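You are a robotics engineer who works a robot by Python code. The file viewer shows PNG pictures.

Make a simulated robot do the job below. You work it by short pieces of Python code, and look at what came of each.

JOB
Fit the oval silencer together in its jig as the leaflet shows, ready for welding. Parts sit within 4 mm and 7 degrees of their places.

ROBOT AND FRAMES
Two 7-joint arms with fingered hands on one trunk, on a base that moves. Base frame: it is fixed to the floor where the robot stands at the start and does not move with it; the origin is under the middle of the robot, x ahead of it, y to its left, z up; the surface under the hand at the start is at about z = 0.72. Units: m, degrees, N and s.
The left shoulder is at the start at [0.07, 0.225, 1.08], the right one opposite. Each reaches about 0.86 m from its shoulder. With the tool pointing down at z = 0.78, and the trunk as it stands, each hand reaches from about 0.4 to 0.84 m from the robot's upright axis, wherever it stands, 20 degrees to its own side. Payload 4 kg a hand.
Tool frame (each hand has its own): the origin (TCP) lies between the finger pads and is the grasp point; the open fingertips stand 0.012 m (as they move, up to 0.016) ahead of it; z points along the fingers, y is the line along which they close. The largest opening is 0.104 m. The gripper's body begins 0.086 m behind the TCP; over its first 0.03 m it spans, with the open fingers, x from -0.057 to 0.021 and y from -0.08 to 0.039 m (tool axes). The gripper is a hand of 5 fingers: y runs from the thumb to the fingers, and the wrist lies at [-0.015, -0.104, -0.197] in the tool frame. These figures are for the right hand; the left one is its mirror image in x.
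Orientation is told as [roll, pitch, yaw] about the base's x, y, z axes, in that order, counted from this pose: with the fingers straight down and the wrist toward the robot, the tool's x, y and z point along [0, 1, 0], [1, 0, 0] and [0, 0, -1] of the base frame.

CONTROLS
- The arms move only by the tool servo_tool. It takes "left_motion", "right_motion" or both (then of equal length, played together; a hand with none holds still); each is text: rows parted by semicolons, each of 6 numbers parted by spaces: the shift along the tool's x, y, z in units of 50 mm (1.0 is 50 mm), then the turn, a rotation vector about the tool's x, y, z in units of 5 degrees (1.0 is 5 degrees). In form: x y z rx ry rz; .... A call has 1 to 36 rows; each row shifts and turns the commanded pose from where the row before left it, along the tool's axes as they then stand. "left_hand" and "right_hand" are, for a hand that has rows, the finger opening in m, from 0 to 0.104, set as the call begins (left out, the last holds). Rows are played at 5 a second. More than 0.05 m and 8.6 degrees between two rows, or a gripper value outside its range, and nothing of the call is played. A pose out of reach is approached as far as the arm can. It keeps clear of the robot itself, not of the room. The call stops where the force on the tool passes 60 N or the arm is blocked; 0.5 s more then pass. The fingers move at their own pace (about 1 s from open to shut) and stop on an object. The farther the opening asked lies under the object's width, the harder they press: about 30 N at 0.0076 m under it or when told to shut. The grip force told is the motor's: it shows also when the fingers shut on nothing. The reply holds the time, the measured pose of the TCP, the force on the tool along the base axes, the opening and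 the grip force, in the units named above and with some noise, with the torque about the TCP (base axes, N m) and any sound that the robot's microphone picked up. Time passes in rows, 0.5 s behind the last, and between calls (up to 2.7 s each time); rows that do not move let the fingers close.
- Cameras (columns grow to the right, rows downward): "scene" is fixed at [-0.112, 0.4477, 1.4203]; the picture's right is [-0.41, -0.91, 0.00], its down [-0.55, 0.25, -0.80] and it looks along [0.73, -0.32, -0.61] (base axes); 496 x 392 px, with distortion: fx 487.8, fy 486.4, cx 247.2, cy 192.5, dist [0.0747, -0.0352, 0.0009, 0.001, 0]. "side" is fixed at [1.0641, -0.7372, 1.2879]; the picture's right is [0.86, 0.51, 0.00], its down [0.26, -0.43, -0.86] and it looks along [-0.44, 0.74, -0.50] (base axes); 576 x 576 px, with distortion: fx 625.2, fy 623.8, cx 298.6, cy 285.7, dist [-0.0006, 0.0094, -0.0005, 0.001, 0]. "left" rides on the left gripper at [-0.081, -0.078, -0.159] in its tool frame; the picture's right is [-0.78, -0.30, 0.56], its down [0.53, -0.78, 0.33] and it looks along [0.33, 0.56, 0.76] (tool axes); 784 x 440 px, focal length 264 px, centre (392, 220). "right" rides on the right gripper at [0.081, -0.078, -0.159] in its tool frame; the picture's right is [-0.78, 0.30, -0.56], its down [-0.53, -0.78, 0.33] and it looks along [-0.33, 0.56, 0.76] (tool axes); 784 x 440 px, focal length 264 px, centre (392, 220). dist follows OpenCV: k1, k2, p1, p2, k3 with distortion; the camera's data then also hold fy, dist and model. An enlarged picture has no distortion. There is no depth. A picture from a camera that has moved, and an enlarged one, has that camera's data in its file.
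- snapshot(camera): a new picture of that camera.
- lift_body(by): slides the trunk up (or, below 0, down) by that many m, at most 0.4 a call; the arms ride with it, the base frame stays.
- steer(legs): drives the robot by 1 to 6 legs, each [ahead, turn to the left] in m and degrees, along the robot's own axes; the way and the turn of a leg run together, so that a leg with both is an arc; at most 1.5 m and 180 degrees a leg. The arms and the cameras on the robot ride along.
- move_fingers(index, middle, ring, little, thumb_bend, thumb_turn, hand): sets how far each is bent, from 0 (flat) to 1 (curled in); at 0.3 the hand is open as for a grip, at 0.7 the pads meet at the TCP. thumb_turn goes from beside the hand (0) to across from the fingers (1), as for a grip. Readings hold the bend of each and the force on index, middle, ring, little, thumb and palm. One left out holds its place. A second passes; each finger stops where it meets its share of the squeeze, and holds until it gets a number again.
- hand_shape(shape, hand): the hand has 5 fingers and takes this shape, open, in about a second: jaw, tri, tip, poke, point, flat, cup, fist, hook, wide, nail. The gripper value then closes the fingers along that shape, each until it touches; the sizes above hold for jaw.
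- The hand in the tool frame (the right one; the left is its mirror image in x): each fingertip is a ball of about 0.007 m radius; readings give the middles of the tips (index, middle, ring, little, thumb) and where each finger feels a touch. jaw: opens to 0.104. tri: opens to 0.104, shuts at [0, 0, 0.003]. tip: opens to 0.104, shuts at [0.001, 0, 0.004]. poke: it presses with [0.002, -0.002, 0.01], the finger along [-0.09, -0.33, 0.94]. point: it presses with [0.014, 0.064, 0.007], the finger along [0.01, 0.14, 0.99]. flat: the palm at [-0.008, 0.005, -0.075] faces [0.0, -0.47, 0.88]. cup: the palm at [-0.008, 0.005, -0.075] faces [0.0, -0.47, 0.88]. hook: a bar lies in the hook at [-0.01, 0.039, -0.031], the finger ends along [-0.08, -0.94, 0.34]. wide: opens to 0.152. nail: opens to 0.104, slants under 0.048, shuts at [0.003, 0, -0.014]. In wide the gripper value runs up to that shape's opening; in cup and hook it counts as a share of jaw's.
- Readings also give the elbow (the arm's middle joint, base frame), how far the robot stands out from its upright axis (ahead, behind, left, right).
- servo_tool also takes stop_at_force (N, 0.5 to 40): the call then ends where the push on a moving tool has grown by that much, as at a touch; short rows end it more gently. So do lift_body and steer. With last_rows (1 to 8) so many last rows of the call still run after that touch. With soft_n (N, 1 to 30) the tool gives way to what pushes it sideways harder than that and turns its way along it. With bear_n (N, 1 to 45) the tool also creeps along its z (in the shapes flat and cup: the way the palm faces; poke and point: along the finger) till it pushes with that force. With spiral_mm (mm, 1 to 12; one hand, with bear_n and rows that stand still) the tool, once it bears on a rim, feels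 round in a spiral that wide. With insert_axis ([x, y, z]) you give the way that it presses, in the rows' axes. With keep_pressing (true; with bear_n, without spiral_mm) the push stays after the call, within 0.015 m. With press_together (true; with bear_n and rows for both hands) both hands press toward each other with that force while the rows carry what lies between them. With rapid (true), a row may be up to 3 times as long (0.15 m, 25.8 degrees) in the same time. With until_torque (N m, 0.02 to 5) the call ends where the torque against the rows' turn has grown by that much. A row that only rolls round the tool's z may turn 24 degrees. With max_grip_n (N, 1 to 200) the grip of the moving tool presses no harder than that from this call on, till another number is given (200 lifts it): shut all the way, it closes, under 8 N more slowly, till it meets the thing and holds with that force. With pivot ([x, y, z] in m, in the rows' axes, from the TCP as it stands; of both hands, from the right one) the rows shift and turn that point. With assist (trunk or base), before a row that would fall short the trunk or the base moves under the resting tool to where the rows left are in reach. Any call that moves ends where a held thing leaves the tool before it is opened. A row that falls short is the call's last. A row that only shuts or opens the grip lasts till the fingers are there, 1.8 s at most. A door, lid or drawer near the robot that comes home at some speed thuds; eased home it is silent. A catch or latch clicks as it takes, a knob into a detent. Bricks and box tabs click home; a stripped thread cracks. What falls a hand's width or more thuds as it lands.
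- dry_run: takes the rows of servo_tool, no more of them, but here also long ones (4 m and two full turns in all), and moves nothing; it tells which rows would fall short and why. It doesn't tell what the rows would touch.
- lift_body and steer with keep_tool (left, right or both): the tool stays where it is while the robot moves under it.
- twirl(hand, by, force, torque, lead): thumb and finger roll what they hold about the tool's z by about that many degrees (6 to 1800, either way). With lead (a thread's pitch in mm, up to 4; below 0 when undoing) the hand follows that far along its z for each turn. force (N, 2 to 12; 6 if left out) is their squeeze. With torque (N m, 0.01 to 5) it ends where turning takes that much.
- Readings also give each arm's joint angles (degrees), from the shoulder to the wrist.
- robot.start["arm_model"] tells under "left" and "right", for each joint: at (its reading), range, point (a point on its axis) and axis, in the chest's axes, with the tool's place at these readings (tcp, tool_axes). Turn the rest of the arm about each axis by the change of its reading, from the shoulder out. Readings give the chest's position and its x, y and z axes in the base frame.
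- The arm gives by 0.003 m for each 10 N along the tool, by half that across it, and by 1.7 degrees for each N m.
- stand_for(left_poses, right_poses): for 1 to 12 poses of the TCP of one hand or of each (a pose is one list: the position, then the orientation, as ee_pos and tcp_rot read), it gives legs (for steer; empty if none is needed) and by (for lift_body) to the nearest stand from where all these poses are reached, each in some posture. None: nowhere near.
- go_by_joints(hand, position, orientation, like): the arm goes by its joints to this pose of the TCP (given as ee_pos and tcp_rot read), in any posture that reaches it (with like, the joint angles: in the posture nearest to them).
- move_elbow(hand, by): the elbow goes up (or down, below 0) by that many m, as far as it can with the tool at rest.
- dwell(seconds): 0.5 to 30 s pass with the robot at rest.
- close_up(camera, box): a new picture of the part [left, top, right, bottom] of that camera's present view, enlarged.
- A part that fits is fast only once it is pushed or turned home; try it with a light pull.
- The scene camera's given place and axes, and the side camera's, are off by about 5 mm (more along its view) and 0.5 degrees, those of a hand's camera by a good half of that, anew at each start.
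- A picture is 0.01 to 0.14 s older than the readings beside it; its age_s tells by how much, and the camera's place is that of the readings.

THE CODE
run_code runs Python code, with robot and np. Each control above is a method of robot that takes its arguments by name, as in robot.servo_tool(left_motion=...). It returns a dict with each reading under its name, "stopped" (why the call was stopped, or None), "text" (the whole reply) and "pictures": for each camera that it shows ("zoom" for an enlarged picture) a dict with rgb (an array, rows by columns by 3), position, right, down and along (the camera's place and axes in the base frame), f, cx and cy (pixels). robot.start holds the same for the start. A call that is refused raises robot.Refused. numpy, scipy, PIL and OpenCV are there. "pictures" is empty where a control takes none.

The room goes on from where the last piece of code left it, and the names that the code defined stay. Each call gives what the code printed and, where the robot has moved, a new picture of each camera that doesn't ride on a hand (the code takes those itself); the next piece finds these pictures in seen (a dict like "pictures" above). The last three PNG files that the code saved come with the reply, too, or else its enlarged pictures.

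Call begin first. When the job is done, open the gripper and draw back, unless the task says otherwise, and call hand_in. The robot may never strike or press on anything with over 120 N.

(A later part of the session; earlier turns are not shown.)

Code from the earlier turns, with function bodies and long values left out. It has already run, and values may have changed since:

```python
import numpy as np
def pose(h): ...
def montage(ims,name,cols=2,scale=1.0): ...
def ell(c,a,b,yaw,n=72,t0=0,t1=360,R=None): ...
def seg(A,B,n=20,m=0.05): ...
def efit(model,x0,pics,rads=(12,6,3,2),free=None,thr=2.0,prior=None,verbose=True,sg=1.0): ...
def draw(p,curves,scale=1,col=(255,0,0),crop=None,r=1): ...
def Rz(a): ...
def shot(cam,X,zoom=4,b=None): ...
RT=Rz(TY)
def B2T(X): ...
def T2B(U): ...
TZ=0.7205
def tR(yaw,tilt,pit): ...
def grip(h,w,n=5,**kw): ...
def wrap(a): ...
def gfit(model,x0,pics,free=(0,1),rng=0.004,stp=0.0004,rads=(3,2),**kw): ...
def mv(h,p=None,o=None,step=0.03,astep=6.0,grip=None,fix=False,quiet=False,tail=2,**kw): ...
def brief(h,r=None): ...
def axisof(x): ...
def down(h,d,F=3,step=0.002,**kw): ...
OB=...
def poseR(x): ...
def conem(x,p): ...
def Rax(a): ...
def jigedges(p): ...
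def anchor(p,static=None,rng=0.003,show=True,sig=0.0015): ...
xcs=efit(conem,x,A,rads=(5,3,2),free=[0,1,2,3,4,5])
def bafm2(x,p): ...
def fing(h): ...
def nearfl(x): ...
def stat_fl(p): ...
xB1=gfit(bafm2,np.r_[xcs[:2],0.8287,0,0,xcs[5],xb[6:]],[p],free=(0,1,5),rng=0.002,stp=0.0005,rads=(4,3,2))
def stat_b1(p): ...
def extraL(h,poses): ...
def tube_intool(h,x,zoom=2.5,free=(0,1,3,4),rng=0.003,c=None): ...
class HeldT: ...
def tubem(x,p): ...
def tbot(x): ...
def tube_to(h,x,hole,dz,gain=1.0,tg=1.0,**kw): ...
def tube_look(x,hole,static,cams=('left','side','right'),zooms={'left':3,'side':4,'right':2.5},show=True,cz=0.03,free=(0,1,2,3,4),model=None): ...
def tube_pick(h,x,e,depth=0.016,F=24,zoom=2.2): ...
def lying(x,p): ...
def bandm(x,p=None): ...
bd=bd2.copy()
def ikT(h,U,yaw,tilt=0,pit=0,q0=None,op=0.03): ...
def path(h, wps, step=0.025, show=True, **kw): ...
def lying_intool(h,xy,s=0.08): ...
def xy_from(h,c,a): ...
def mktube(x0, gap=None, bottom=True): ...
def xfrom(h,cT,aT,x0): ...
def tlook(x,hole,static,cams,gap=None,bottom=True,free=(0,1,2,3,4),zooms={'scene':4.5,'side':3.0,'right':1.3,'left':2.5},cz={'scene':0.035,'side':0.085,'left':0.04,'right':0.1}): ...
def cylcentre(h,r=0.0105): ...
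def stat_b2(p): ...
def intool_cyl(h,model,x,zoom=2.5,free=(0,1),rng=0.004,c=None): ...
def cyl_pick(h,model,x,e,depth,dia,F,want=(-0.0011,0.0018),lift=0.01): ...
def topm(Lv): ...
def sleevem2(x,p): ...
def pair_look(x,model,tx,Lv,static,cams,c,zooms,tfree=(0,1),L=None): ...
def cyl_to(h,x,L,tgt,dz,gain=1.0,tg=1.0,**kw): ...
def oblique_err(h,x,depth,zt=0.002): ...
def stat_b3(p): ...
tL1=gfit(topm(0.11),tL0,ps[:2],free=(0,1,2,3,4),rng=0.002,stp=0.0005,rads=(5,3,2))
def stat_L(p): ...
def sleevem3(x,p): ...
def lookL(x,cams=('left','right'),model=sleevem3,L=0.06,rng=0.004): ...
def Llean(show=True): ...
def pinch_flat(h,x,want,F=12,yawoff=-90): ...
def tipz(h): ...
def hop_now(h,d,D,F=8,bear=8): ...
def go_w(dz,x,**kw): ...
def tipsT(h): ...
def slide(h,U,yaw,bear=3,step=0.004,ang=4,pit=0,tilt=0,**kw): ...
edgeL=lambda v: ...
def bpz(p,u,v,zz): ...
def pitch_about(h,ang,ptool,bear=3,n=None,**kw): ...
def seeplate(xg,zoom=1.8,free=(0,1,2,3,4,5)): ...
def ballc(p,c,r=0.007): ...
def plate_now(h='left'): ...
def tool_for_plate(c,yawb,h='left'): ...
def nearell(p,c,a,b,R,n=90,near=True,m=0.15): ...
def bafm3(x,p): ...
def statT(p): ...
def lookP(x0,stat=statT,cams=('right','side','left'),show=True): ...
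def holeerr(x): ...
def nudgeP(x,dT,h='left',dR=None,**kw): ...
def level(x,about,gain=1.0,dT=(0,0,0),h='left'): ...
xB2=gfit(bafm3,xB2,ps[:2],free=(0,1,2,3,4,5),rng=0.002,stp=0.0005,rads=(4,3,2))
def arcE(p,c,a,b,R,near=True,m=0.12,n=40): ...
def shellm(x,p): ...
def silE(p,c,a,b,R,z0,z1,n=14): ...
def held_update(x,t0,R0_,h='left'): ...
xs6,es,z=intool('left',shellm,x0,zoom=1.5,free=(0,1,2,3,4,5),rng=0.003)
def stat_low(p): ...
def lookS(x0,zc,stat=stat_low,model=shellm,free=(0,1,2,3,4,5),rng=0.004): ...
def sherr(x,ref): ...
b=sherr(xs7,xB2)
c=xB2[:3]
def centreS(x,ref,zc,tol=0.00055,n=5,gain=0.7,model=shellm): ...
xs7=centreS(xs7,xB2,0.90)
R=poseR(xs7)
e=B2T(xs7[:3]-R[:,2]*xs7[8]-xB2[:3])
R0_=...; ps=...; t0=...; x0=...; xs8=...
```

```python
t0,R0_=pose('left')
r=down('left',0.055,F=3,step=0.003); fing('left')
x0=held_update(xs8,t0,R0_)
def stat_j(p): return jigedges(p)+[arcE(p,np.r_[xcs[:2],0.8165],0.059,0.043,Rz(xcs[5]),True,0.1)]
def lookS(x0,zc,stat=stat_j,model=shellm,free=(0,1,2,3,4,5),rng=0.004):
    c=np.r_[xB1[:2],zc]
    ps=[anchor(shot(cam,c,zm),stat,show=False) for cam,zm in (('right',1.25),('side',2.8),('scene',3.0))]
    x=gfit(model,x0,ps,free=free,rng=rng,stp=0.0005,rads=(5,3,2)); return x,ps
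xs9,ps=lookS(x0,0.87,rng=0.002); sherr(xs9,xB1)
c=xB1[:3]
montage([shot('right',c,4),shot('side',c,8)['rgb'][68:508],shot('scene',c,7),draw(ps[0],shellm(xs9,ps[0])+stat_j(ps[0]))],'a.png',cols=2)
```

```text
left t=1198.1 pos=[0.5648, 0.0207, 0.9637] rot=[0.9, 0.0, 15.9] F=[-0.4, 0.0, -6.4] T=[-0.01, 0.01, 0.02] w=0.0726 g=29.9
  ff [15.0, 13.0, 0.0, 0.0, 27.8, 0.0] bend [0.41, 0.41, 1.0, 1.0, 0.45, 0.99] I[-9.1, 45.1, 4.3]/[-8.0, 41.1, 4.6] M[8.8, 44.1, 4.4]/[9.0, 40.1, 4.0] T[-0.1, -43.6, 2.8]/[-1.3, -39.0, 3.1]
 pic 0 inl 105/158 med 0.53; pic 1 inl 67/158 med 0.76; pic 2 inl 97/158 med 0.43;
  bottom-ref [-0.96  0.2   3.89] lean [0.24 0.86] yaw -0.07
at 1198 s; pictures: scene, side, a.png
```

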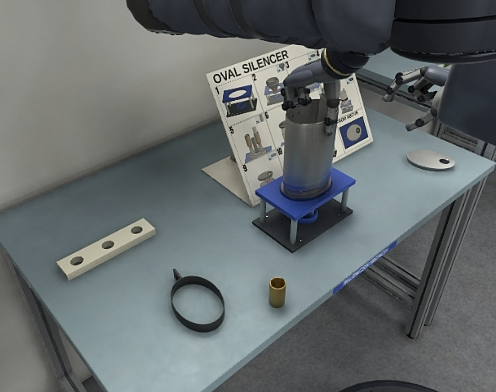

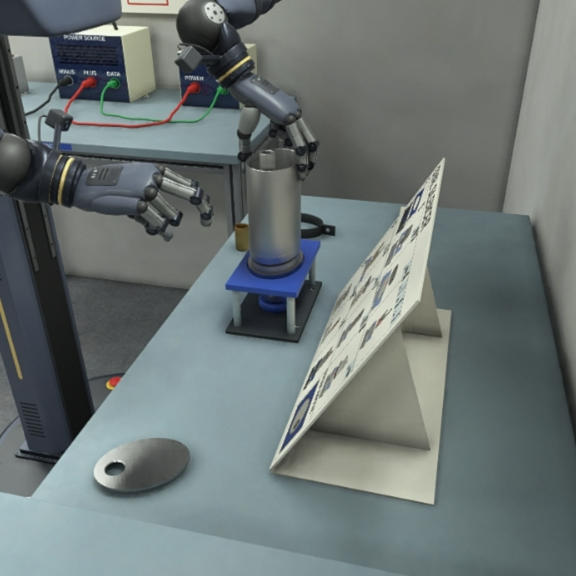

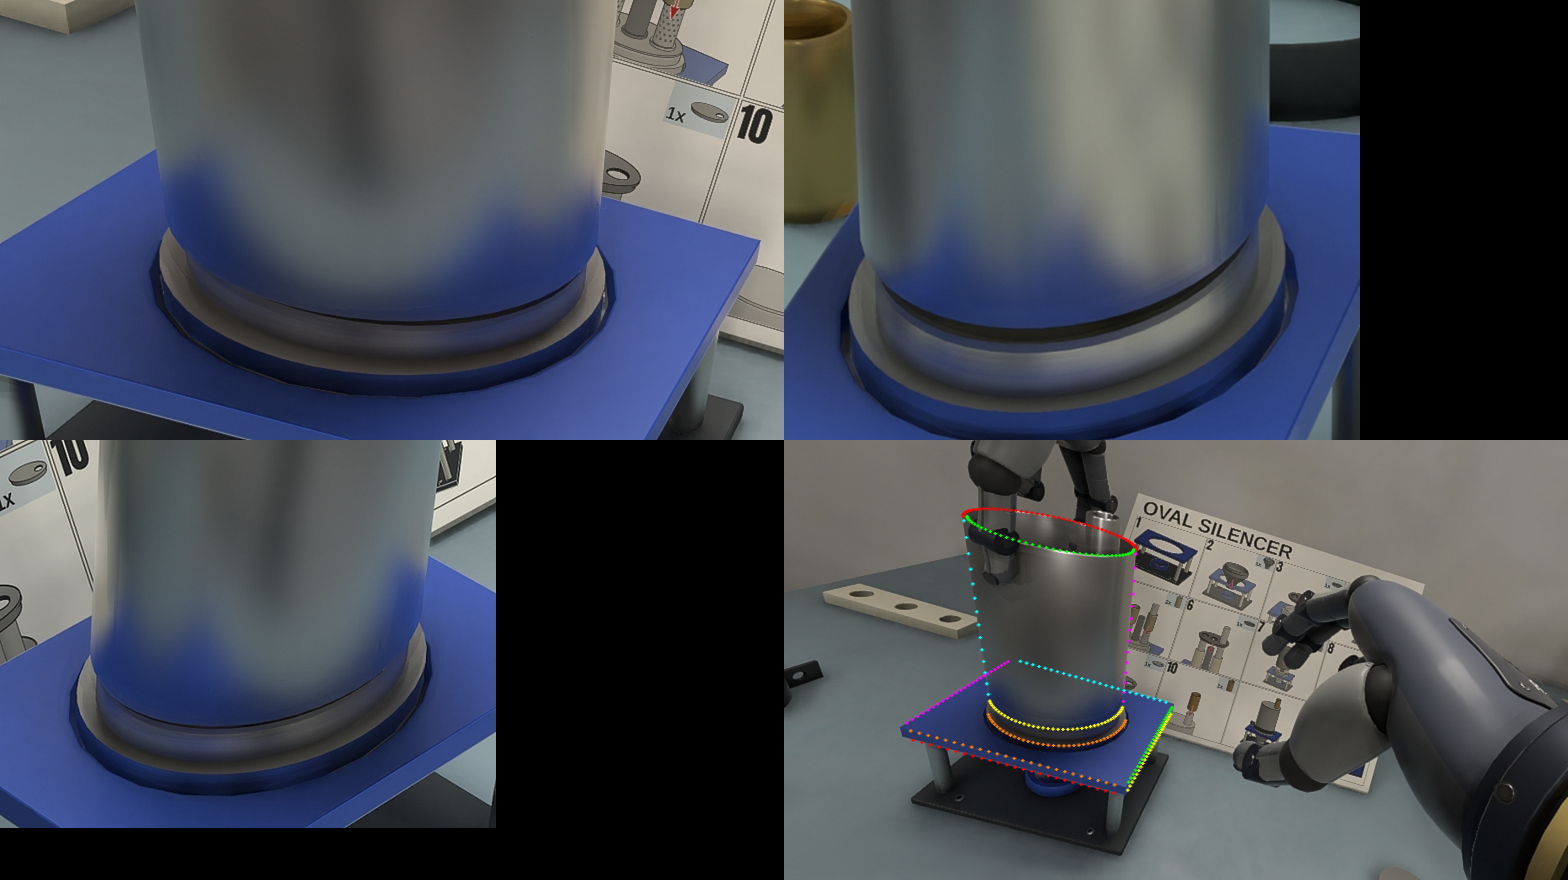

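```python
b=sherr(xs9,xB1)
x0,r=level(xs9,b,0.7,dT=(0.0007,0.0,-0.001)); brief('left')
xs9,ps=lookS(x0,0.87,rng=0.002); sherr(xs9,xB1)
xs9=centreS(xs9,xB1,0.87)
R=poseR(xs9); e=B2T(xs9[:3]-R[:,2]*xs9[8]-xB1[:3])
if np.hypot(e[0],e[1])<0.0008:
    t0,R0_=pose('left')
    r=down('left',0.020,F=4,step=0.0012); fing('left')
    x0=held_update(xs9,t0,R0_); xs10,ps=lookS(x0,0.87,rng=0.002); sherr(xs10,xB1)
montage([shot('right',c,4),shot('side',c,8)['rgb'][68:508],shot('scene',c,7)],'a.png',cols=2)
```

```text
bottom-ref [-0.96  0.2   3.89] lean [0.24 0.86] yaw -0.07
left t=1198.8 pos=[0.5665, 0.0185, 0.9639] rot=[1.7, 0.0, 16.0] F=[0.22, -0.41, -6.37] T=[0.04, 0.04, 0.0] w=0.0726 g=29.6
 pic 0 inl 94/158 med 0.45; pic 1 inl 41/158 med 1.19; pic 2 inl 106/158 med 0.33;
  bottom-ref [-0.64  1.4   3.22] lean [ 0.31 -0.4 ] yaw -0.39
 pic 0 inl 88/158 med 0.50; pic 1 inl 60/158 med 0.91; pic 2 inl 98/158 med 0.39;
  bottom-ref [-0.94  1.01  2.63] lean [ 0.45 -0.5 ] yaw -0.30
 pic 0 inl 96/158 med 0.42; pic 1 inl 87/158 med 0.58; pic 2 inl 83/158 med 0.61;
  bottom-ref [-0.95  0.67  2.81] lean [ 0.78 -0.93] yaw -1.49
 pic 0 inl 104/158 med 0.46; pic 1 inl 72/158 med 0.59; pic 2 inl 82/158 med 0.49;
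  bottom-ref [-0.84  0.23  3.19] lean [ 0.83 -0.82] yaw -1.27
 pic 0 inl 103/158 med 0.45; pic 1 inl 86/158 med 0.46; pic 2 inl 83/158 med 0.60;
  bottom-ref [-0.74  0.27  2.64] lean [ 0.94 -0.96] yaw -0.69
 pic 0 inl 107/158 med 0.46; pic 1 inl 87/158 med 0.50; pic 2 inl 81/158 med 0.60;
  bottom-ref [-0.66  0.02  2.66] lean [ 0.93 -0.83] yaw -0.54
left t=1204.4 pos=[0.5692, 0.0159, 0.9619] rot=[1.7, 0.3, 16.1] F=[-0.9, 1.0, -5.4] T=[-0.06, 0.1, 0.02] w=0.0726 g=30.0 STOPPED: stopped in row 6 (left hand): the force on the tool changed by as much as was asked; the commanded pose now lies on the row's line, as far along as the tool got | stopped in row 6 (left hand): the force on the tool changed by as much as was asked; the commanded pose now lies on the row's line, as far along as the tool got
  ff [15.5, 12.9, 0.0, 0.0, 28.9, 0.0] bend [0.41, 0.42, 1.0, 1.0, 0.45, 0.99] I[-9.4, 44.8, 4.4]/[-7.8, 41.1, 4.3] M[8.8, 44.1, 4.4]/[9.6, 39.6, 4.0] T[-0.1, -43.2, 2.7]/[-1.1, -39.2, 2.6]
 pic 0 inl 93/158 med 0.44; pic 1 inl 61/158 med 0.77; pic 2 inl 86/158 med 0.32;
  bottom-ref [-0.04 -0.61  0.03] lean [ 1.02 -0.4 ] yaw 0.20
at 1204 s; pictures: scene, side, a.png
```

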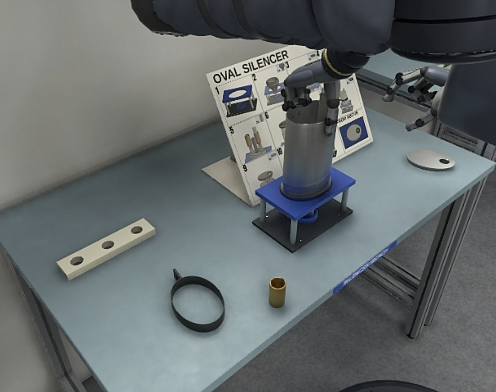

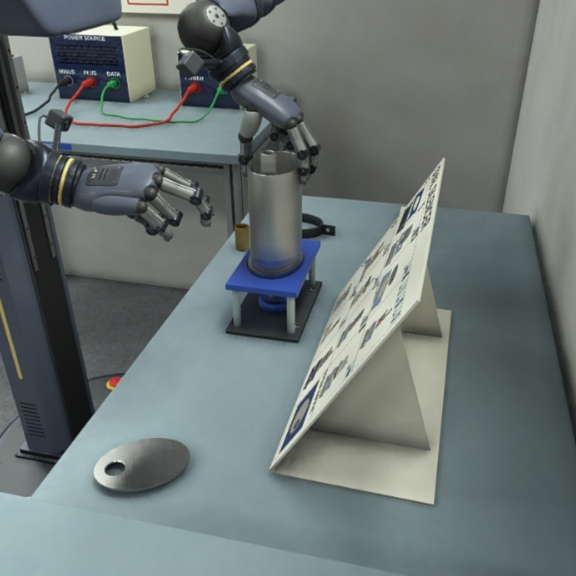

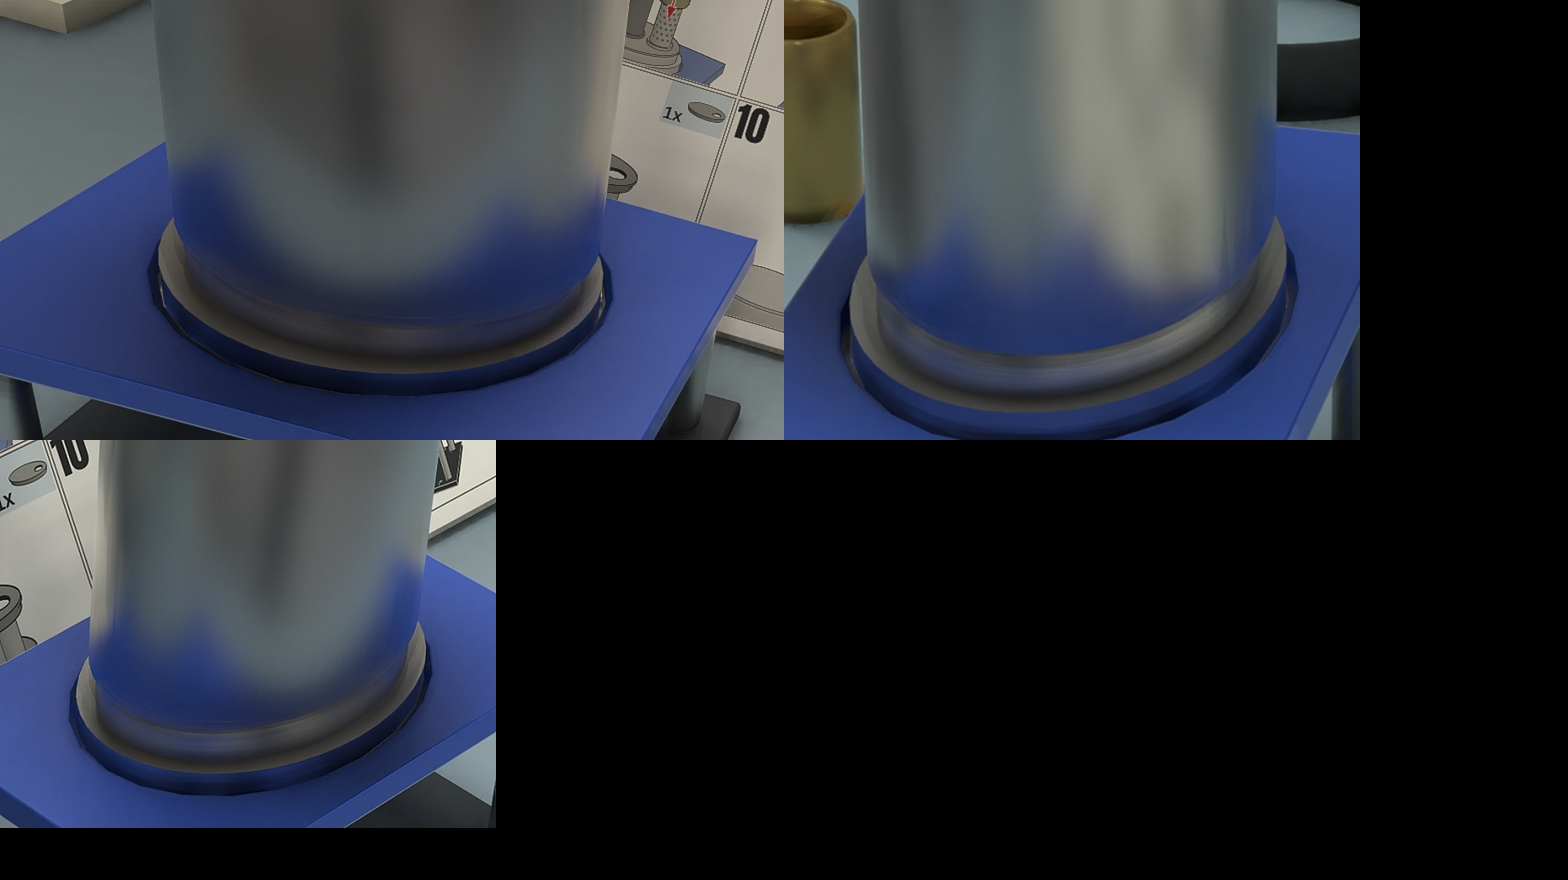

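```python
t0,R0_=pose('left')
r=mv('left',t0+[0,0,0.003],R0_,step=0.001,quiet=True)
r=mv('left',np.array([0.5672,0.0175,0.9642]),RT@tR(-1.5,1.4,0.1),step=0.001,quiet=True); brief('left')
x0=held_update(xs10,t0,R0_); xs11,ps=lookS(x0,0.87,rng=0.002); sherr(xs11,xB1)
def botview(c=None):
    c=xB1[:3] if c is None else c
    return [shot('right',c,4),shot('side',c,8)['rgb'][68:508],shot('scene',c,7)]
montage(botview(),'a.png',cols=2)
```

```text
left t=1206.5 pos=[0.5669, 0.0186, 0.9665] rot=[1.5, -0.2, 16.1] F=[0.39, -0.22, -6.64] T=[0.01, 0.0, -0.01] w=0.0727 g=30.0
 pic 0 inl 89/158 med 0.56; pic 1 inl 71/158 med 0.77; pic 2 inl 103/158 med 0.31;
  bottom-ref [0.28 0.55 4.53] lean [ 0.28 -0.53] yaw -0.38
at 1207 s; pictures: scene, side, a.png
```

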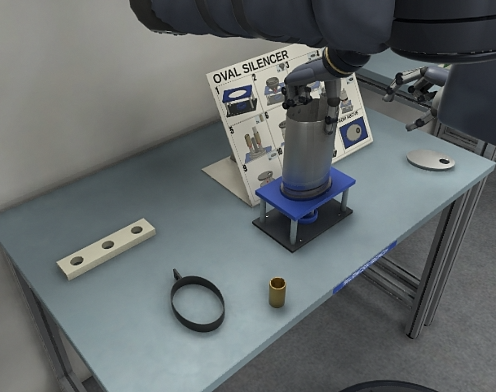

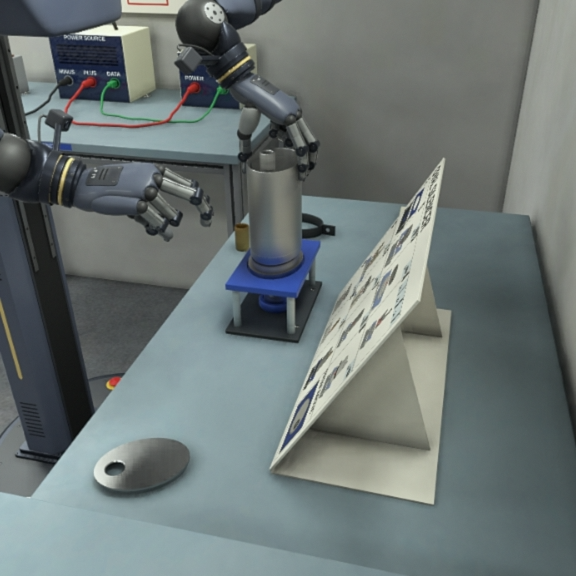

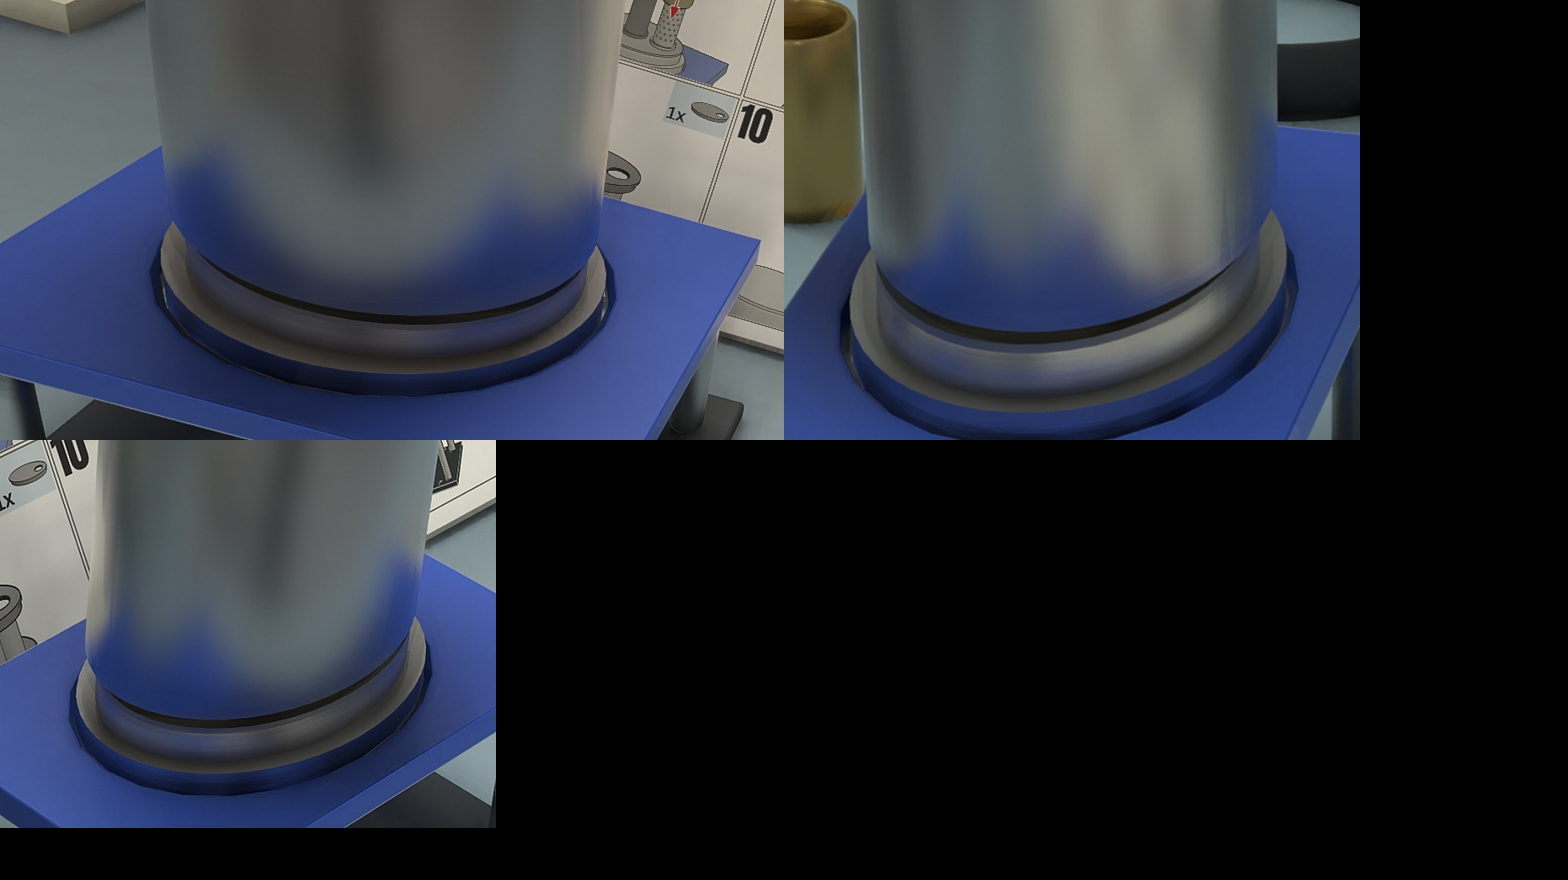

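```python
Rc=Rz(xcs[5]); cF=np.r_[xcs[:2],0.8165]
def stat_c(p):
    return [arcE(p,cF,0.059,0.043,Rc,True,-0.35,60),arcE(p,xB1[:3],0.053,0.037,Rz(xB1[5]),True,0.5,40)]
def shellb(x,p):
    R=poseR(x); c=x[:3]; a,b=x[6],x[7]; H=x[8]
    return [arcE(p,c-R[:,2]*H,a,b,R,True,0.5)]+silE(p,c,a,b,R,-H+0.002,-H+0.075,24)
def lookB(x0,dz=0.025,show=False):
    c=xB1[:3]+[0,0,dz]
    ps=[anchor(shot(cam,c,zm),stat_c,show=show) for cam,zm in (('right',2.6),('side',6),('scene',5.5))]
    x=gfit(shellb,x0,ps,free=(0,1,2,3,4,5,6,7),rng=0.002,stp=0.0005,rads=(5,3,2),prior=lambda x:np.r_[(x[6]-0.0557)/0.0001,(x[7]-0.0398)/0.0001,(x[5]-x0[5])/0.3]); print(x[6:8]); return x,ps
xs12,ps=lookB(xs11,show=True); sherr(xs12,xB1)
montage([draw(p_,shellb(xs12,p_)+stat_c(p_),scale=1.25) for p_ in ps],'a.png',cols=2)
```

```text
pic 0 inl 96/100 med 0.10;
   anchor right [-0.03 -0.38 -0.36]
 pic 0 inl 64/100 med 0.36;
   anchor side [-1.89  0.41  0.08]
 pic 0 inl 92/100 med 0.09;
   anchor scene [-0.15 -0.81 -0.01]
 pic 0 inl 77/88 med 0.23; pic 1 inl 78/88 med 0.21; pic 2 inl 75/88 med 0.20;
[0.056  0.0399]
  bottom-ref [1.53 0.99 4.53] lean [-0.15 -0.82] yaw 0.03
at 1207 s; pictures: a.png
```

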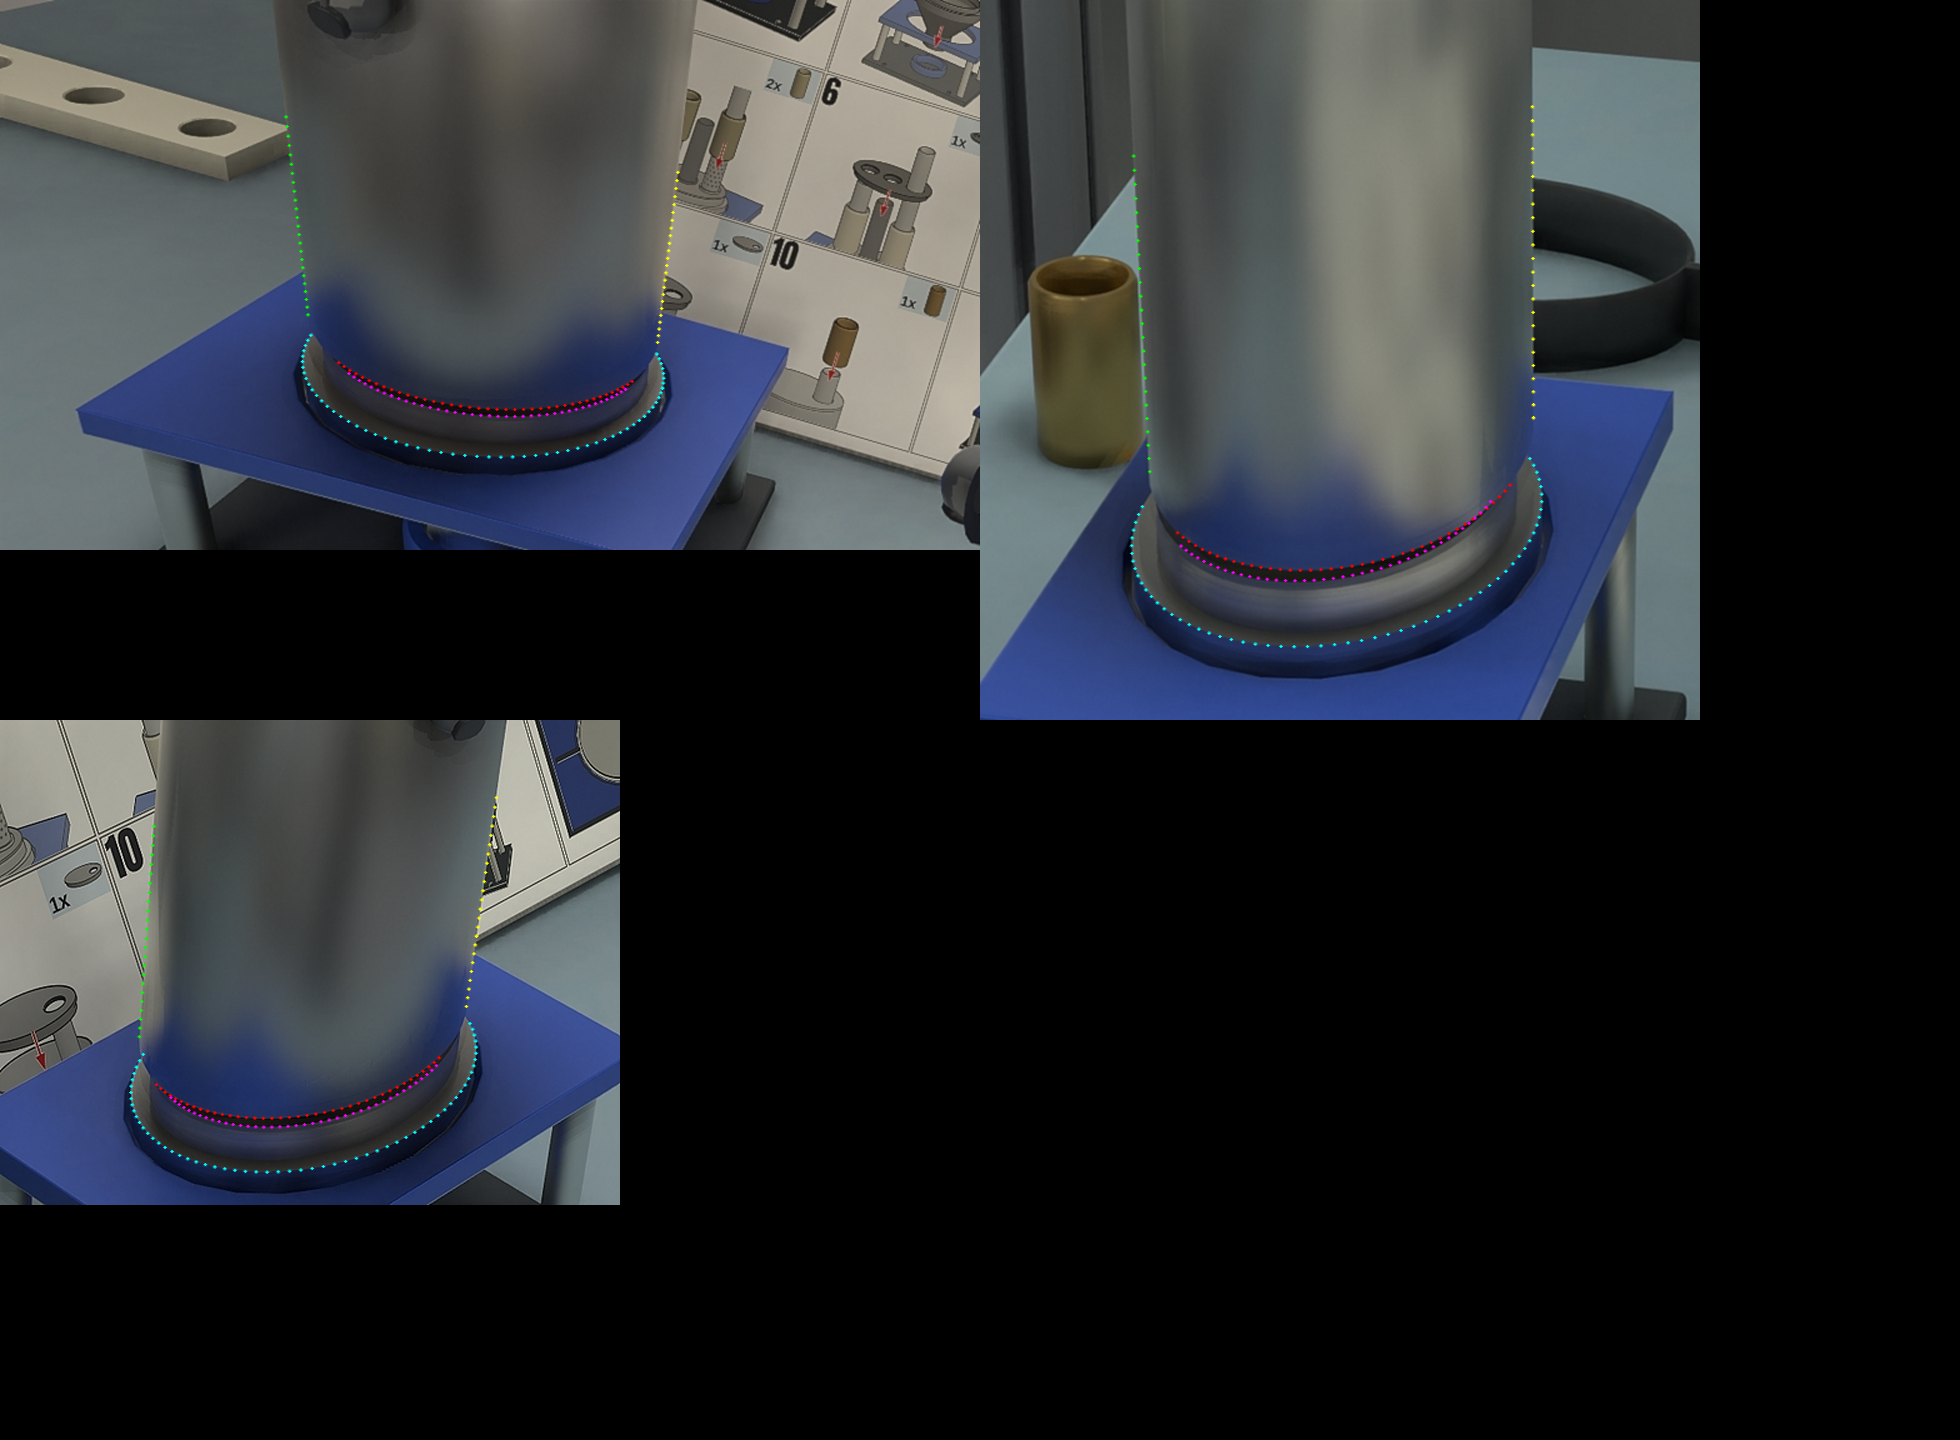

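```python
def centreB(x,ref,tol=0.0005,n=6,gain=0.7):
    for i in range(n):
        R=poseR(x); b=x[:3]-R[:,2]*x[8]; e=B2T(b-ref[:3])
        if np.hypot(e[0],e[1])<tol: break
        x0,r=level(x,b,0.5 if np.hypot(*axisof(x)[:2])>0.006 else 0,dT=(-gain*e[0],-gain*e[1],(0.0035-e[2])*0.5))
        x,ps=lookB(x0); sherr(x,ref)
    return x
xs12=centreB(xs12,xB1); brief('left')
R=poseR(xs12); e=B2T(xs12[:3]-R[:,2]*xs12[8]-xB1[:3])
if np.hypot(e[0],e[1])<0.0006:
    t0,R0_=pose('left')
    r=down('left',0.020,F=4,step=0.0012); fing('left')
    x0=held_update(xs12,t0,R0_); sherr(x0,xB1)
montage(botview(),'a.png',cols=2)
```

```text
pic 0 inl 43/88 med 0.43; pic 1 inl 77/88 med 0.33; pic 2 inl 59/88 med 0.48;
[0.0561 0.0399]
  bottom-ref [0.07 0.59 3.13] lean [ 0.38 -1.78] yaw -0.05
 pic 0 inl 80/88 med 0.19; pic 1 inl 78/88 med 0.27; pic 2 inl 76/88 med 0.22;
[0.056  0.0399]
  bottom-ref [-0.18 -0.65  4.79] lean [-0.29  0.62] yaw -0.07
 pic 0 inl 80/88 med 0.23; pic 1 inl 78/88 med 0.33; pic 2 inl 79/88 med 0.22;
[0.0561 0.0398]
  bottom-ref [ 0.56 -0.26  3.58] lean [-0.15  0.27] yaw -0.00
 pic 0 inl 76/88 med 0.34; pic 1 inl 75/88 med 0.33; pic 2 inl 80/88 med 0.24;
[0.0561 0.0398]
  bottom-ref [ 0.58 -0.26  3.69] lean [-0.16  0.23] yaw 0.13
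 pic 0 inl 74/88 med 0.21; pic 1 inl 85/88 med 0.20; pic 2 inl 73/88 med 0.17;
[0.056  0.0399]
  bottom-ref [ 0.33 -0.42  3.94] lean [-0.17  0.56] yaw 0.97
 pic 0 inl 80/88 med 0.48; pic 1 inl 79/88 med 0.28; pic 2 inl 74/88 med 0.19;
[0.056 0.04 ]
  bottom-ref [-0.45  0.23  3.05] lean [0.14 0.04] yaw 1.17
left t=1210.7 pos=[0.5646, 0.0186, 0.9646] rot=[0.5, 0.2, 16.0] F=[0.42, -0.23, -6.33] T=[0.03, 0.0, -0.04] w=0.0728 g=29.6
left t=1214.4 pos=[0.5652, 0.0198, 0.9492] rot=[0.4, 0.1, 16.0] F=[1.2, 0.0, -4.2] T=[0.05, -0.1, -0.02] w=0.0727 g=29.8 STOPPED: stopped in row 16 (left hand): the force on the tool changed by as much as was asked; the commanded pose now lies on the row's line, as far along as the tool got | stopped in row 16 (left hand): the force on the tool changed by as much as was asked; the commanded pose now lies on the row's line, as far along as the tool got
  ff [15.5, 14.2, 0.0, 0.0, 28.1, 0.0] bend [0.41, 0.42, 1.0, 1.0, 0.45, 0.99] I[-9.1, 45.0, 4.5]/[-9.0, 40.3, 3.7] M[8.0, 44.6, 3.9]/[7.7, 39.8, 4.1] T[-0.9, -43.0, 3.3]/[-1.1, -39.1, 3.4]
  bottom-ref [  0.71   0.95 -12.34] lean [0.05 0.14] yaw 1.17
at 1214 s; pictures: scene, side, a.png
```

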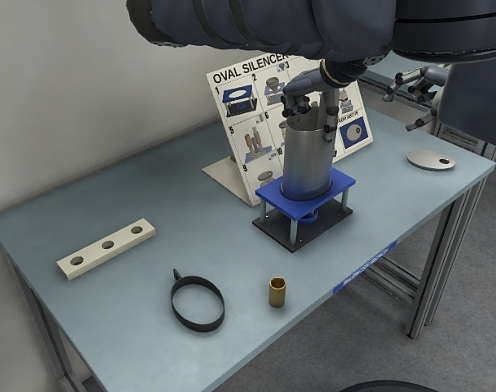

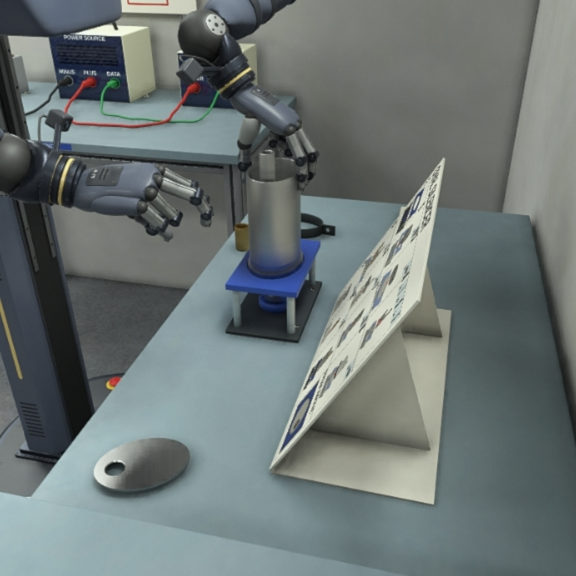

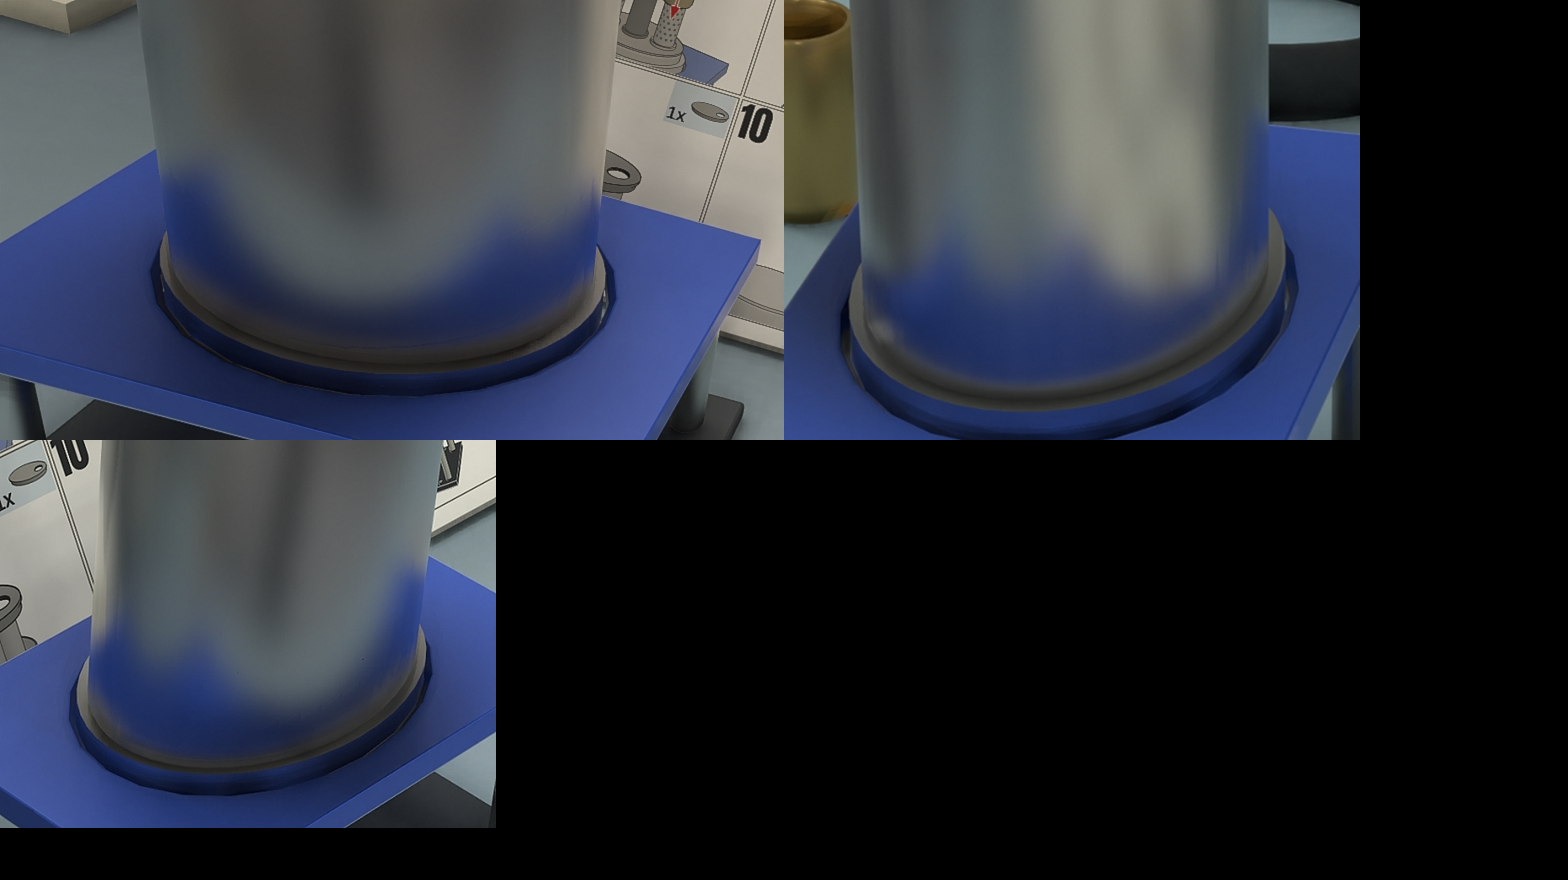

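```python
r=down('left',0.002,F=3,step=0.001)
r=grip('left',0.084,4); brief('left'); fing('left')
r=grip('left',0.102,4); brief('left'); fing('left')
t,R=pose('left'); U=B2T(t)
r=path('left',[(U+[0,0.005,0.04],R),(U+[0,0.03,0.085],R),(U+[0.0,0.16,0.11],R)],step=0.012)
x0=xs12.copy(); x0[:3]=[xB1[0],xB1[1],0.9665]; x0[3:5]=0
xS,ps=lookS(x0,0.89,rng=0.002,free=(0,1,2,3,4,5,8)); sherr(xS,xB1); print(xS)
montage([draw(p_,shellm(xS,p_)+topm(0.03)(tL1,p_)) for p_ in ps]+[shot('left',xS[:3],2)],'a.png',cols=2)
```

```text
left t=1214.9 pos=[0.5651, 0.0195, 0.9491] rot=[0.5, 0.0, 16.0] F=[1.5, 0.5, -2.9] T=[0.02, -0.02, -0.02] w=0.0725 g=30.4
left t=1217.6 pos=[0.5637, 0.0195, 0.9476] rot=[0.4, 0.2, 16.0] F=[0.56, 0.15, -0.11] T=[-0.01, 0.03, -0.01] w=0.0857 g=0.0
  ff [0.1, 0.0, 0.1, 0.0, 0.0, 0.1] bend [0.38, 0.38, 0.97, 0.98, 0.37, 0.98] I[-7.4, 49.5, 4.0]/None M[8.3, 48.8, 3.7]/None T[-1.0, -51.8, 3.0]/None
left t=1219.1 pos=[0.5637, 0.0195, 0.9476] rot=[0.4, 0.2, 16.0] F=[0.2, 0.01, 0.31] T=[0.02, -0.02, 0.01] w=0.1011 g=0.0
  ff [0.1, 0.0, 0.0, 0.0, 0.0, 0.0] bend [0.32, 0.31, 0.95, 0.96, 0.3, 0.97] I[-8.2, 57.4, 3.6]/None M[8.0, 58.1, 2.9]/None T[0.6, -58.2, 2.2]/None
  T [ 0.5434 -0.148   0.9877] elbow [0.51 0.16 1.26] q [79, 9, -107, 113, 37, -90, 110] {'tubeL': (0.042, 7), 'tubeM': (0.064, 1)}
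  T [ 0.5437 -0.1221  1.0321] elbow [0.51 0.2  1.29] q [84, 14, -104, 120, 42, -92, 108] {'tubeL': (0.064, 0)}
  T [0.5433 0.0102 1.0562] elbow [0.45 0.33 1.32] q [89, 41, -106, 136, 40, -84, 100] {}
 pic 0 inl 114/158 med 0.31; pic 1 inl 85/158 med 0.63; pic 2 inl 86/158 med 0.62;
  bottom-ref [ -2.24  -0.57 -13.75] lean [0.64 0.27] yaw -0.22
[  0.5688   0.0144   0.966    0.5326   0.4472 106.286    0.056    0.04     0.1511   0.0018]
at 1225 s; pictures: scene, side, a.png
```

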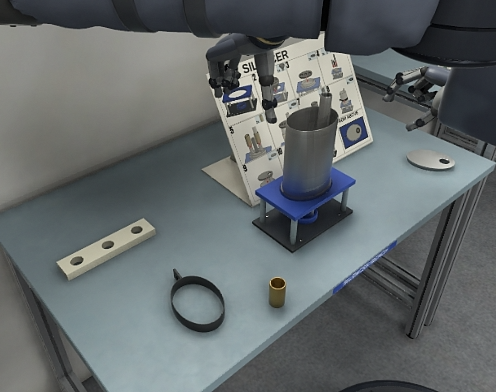

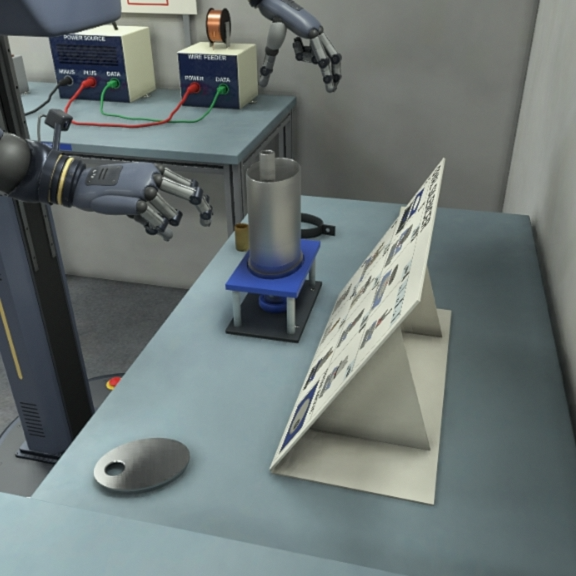

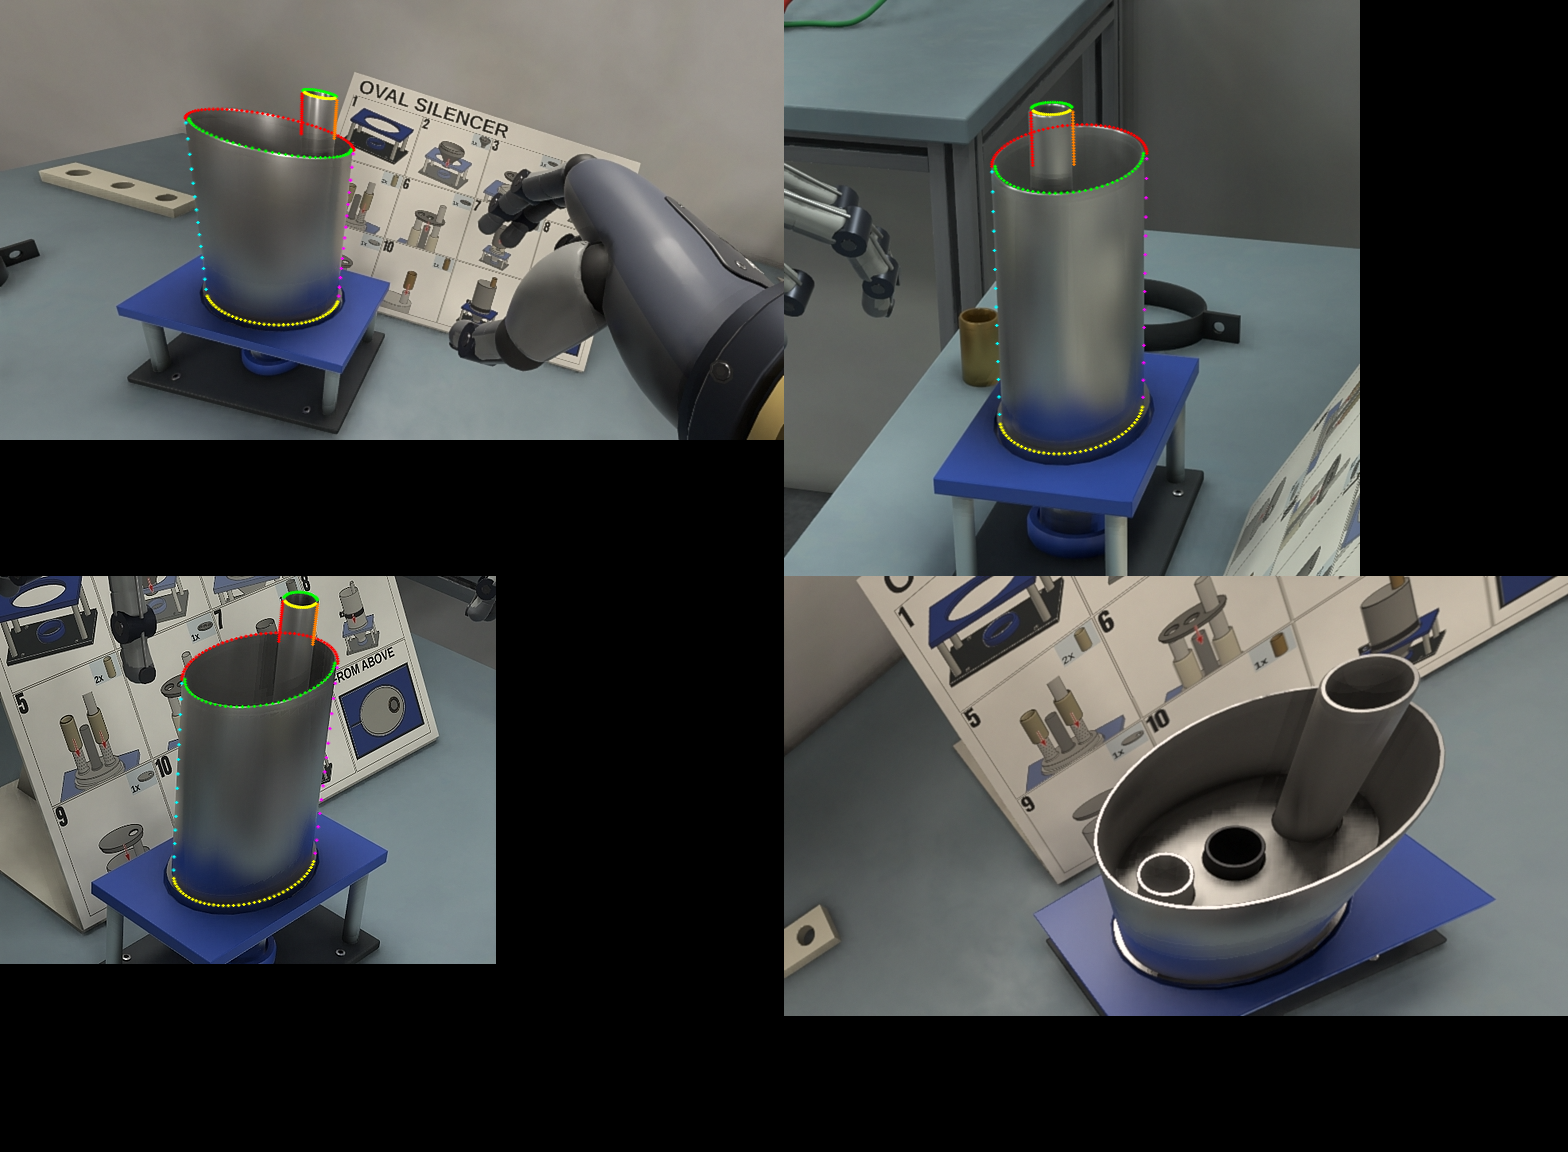

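```python
del OB['shell']
th=np.linspace(0,2*np.pi,40,endpoint=False)
OB['shellJ']=np.concatenate([np.array([B2T(p) for p in ell(np.r_[xS[:2],zz],0.056,0.040,xS[5],40)]) for zz in np.linspace(0.82,0.966,16)])
for k in ('tubeB','tubeM','slM','slL'): OB.pop(k)
U=B2T(np.r_[bd[:2],0]); print(U)
r=grip('left',0.104,2)
r=path('left',[((0.53,0.13,0.95),-40,0,0),((U[0],U[1],0.80),-97,0,0)],step=0.025); brief('left')
def bandm(x,p):
    # x: top centre(3), tilt(2), yaw of tab, a_in, b_in, H, wall, tab length, tab half thickness
    R=poseR(x); c=x[:3]; a,b,H,w,L,ht=x[6:12]; n=R[:,2]
    out=[arcE(p,c,a+w,b+w,R,False,0.0,50),arcE(p,c,a,b,R,True,0.0,40),arcE(p,c-n*H,a+w,b+w,R,True),arcE(p,c-n*H,a,b,R,False,0.35,40)]
    s=np.sign((np.array(p['position'])-c)@R[:,1]); e0=c+R[:,0]*(a+w+0.003); e1=c+R[:,0]*(a+w+L)
    out+=[seg(e0-s*ht*R[:,1],e1-s*ht*R[:,1],8),seg(e0+s*ht*R[:,1]-n*H,e1+s*ht*R[:,1]-n*H,8),seg(e1+s*ht*R[:,1]-n*0.002,e1+s*ht*R[:,1]-n*(H-0.002),6)]
    return out
xd=np.r_[bd[:2],0.7425,0,0,bd[5],0.0573,0.0415,0.022,0.003,0.025,0.0025]
zl=shot('left',xd[:3],1.5); zc=anchor(shot('scene',T2B(np.array([0.52,0.0,0.76])),2),jigedges,show=False)
xd1=gfit(bandm,xd,[zl],free=(0,1,5),rng=0.004,stp=0.0005,rads=(6,4,3,2)); print(xd1)
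xd2=efit(bandm,xd1,[zl],free=(0,1,2,5,6,7,8,9,10),rads=(3,2),prior=lambda x:[(x[2]-x[8]-TZ)/0.0002]); print(xd2)
montage([draw(zl,bandm(xd2,zl),scale=2)],'a.png',cols=1)
```

```text
[0.5048 0.1555 0.    ]
  T [0.5293 0.1298 0.951 ] elbow [0.32 0.43 1.31] q [88, 70, -127, 125, 36, -28, 44] {}
  T [0.5056 0.1551 0.7996] elbow [0.36 0.39 1.22] q [60, 56, -110, 87, 126, -36, -99] {'table': (0.068, 4), 'brass': (0.067, 0)}
left t=1230.6 pos=[0.435, 0.3007, 0.7996] rot=[0.0, -0.1, -79.3] F=[-0.41, -0.11, 0.38] T=[0.02, -0.03, -0.05] w=0.1020 g=0.1
 pic 0 inl 60/192 med 0.30;
[0.4314 0.3034 0.7425 0.     0.     4.4763 0.0573 0.0415 0.022  0.003  0.025  0.0025]
 pic 0 inl 84/192 med 0.32;
[4.3358e-01 3.0188e-01 7.3707e-01 0.0000e+00 0.0000e+00 4.3021e+00 5.8493e-02 4.2751e-02 1.6574e-02 2.9627e-03 2.7242e+08 2.5000e-03]
at 1231 s; pictures: scene, side, a.png
```

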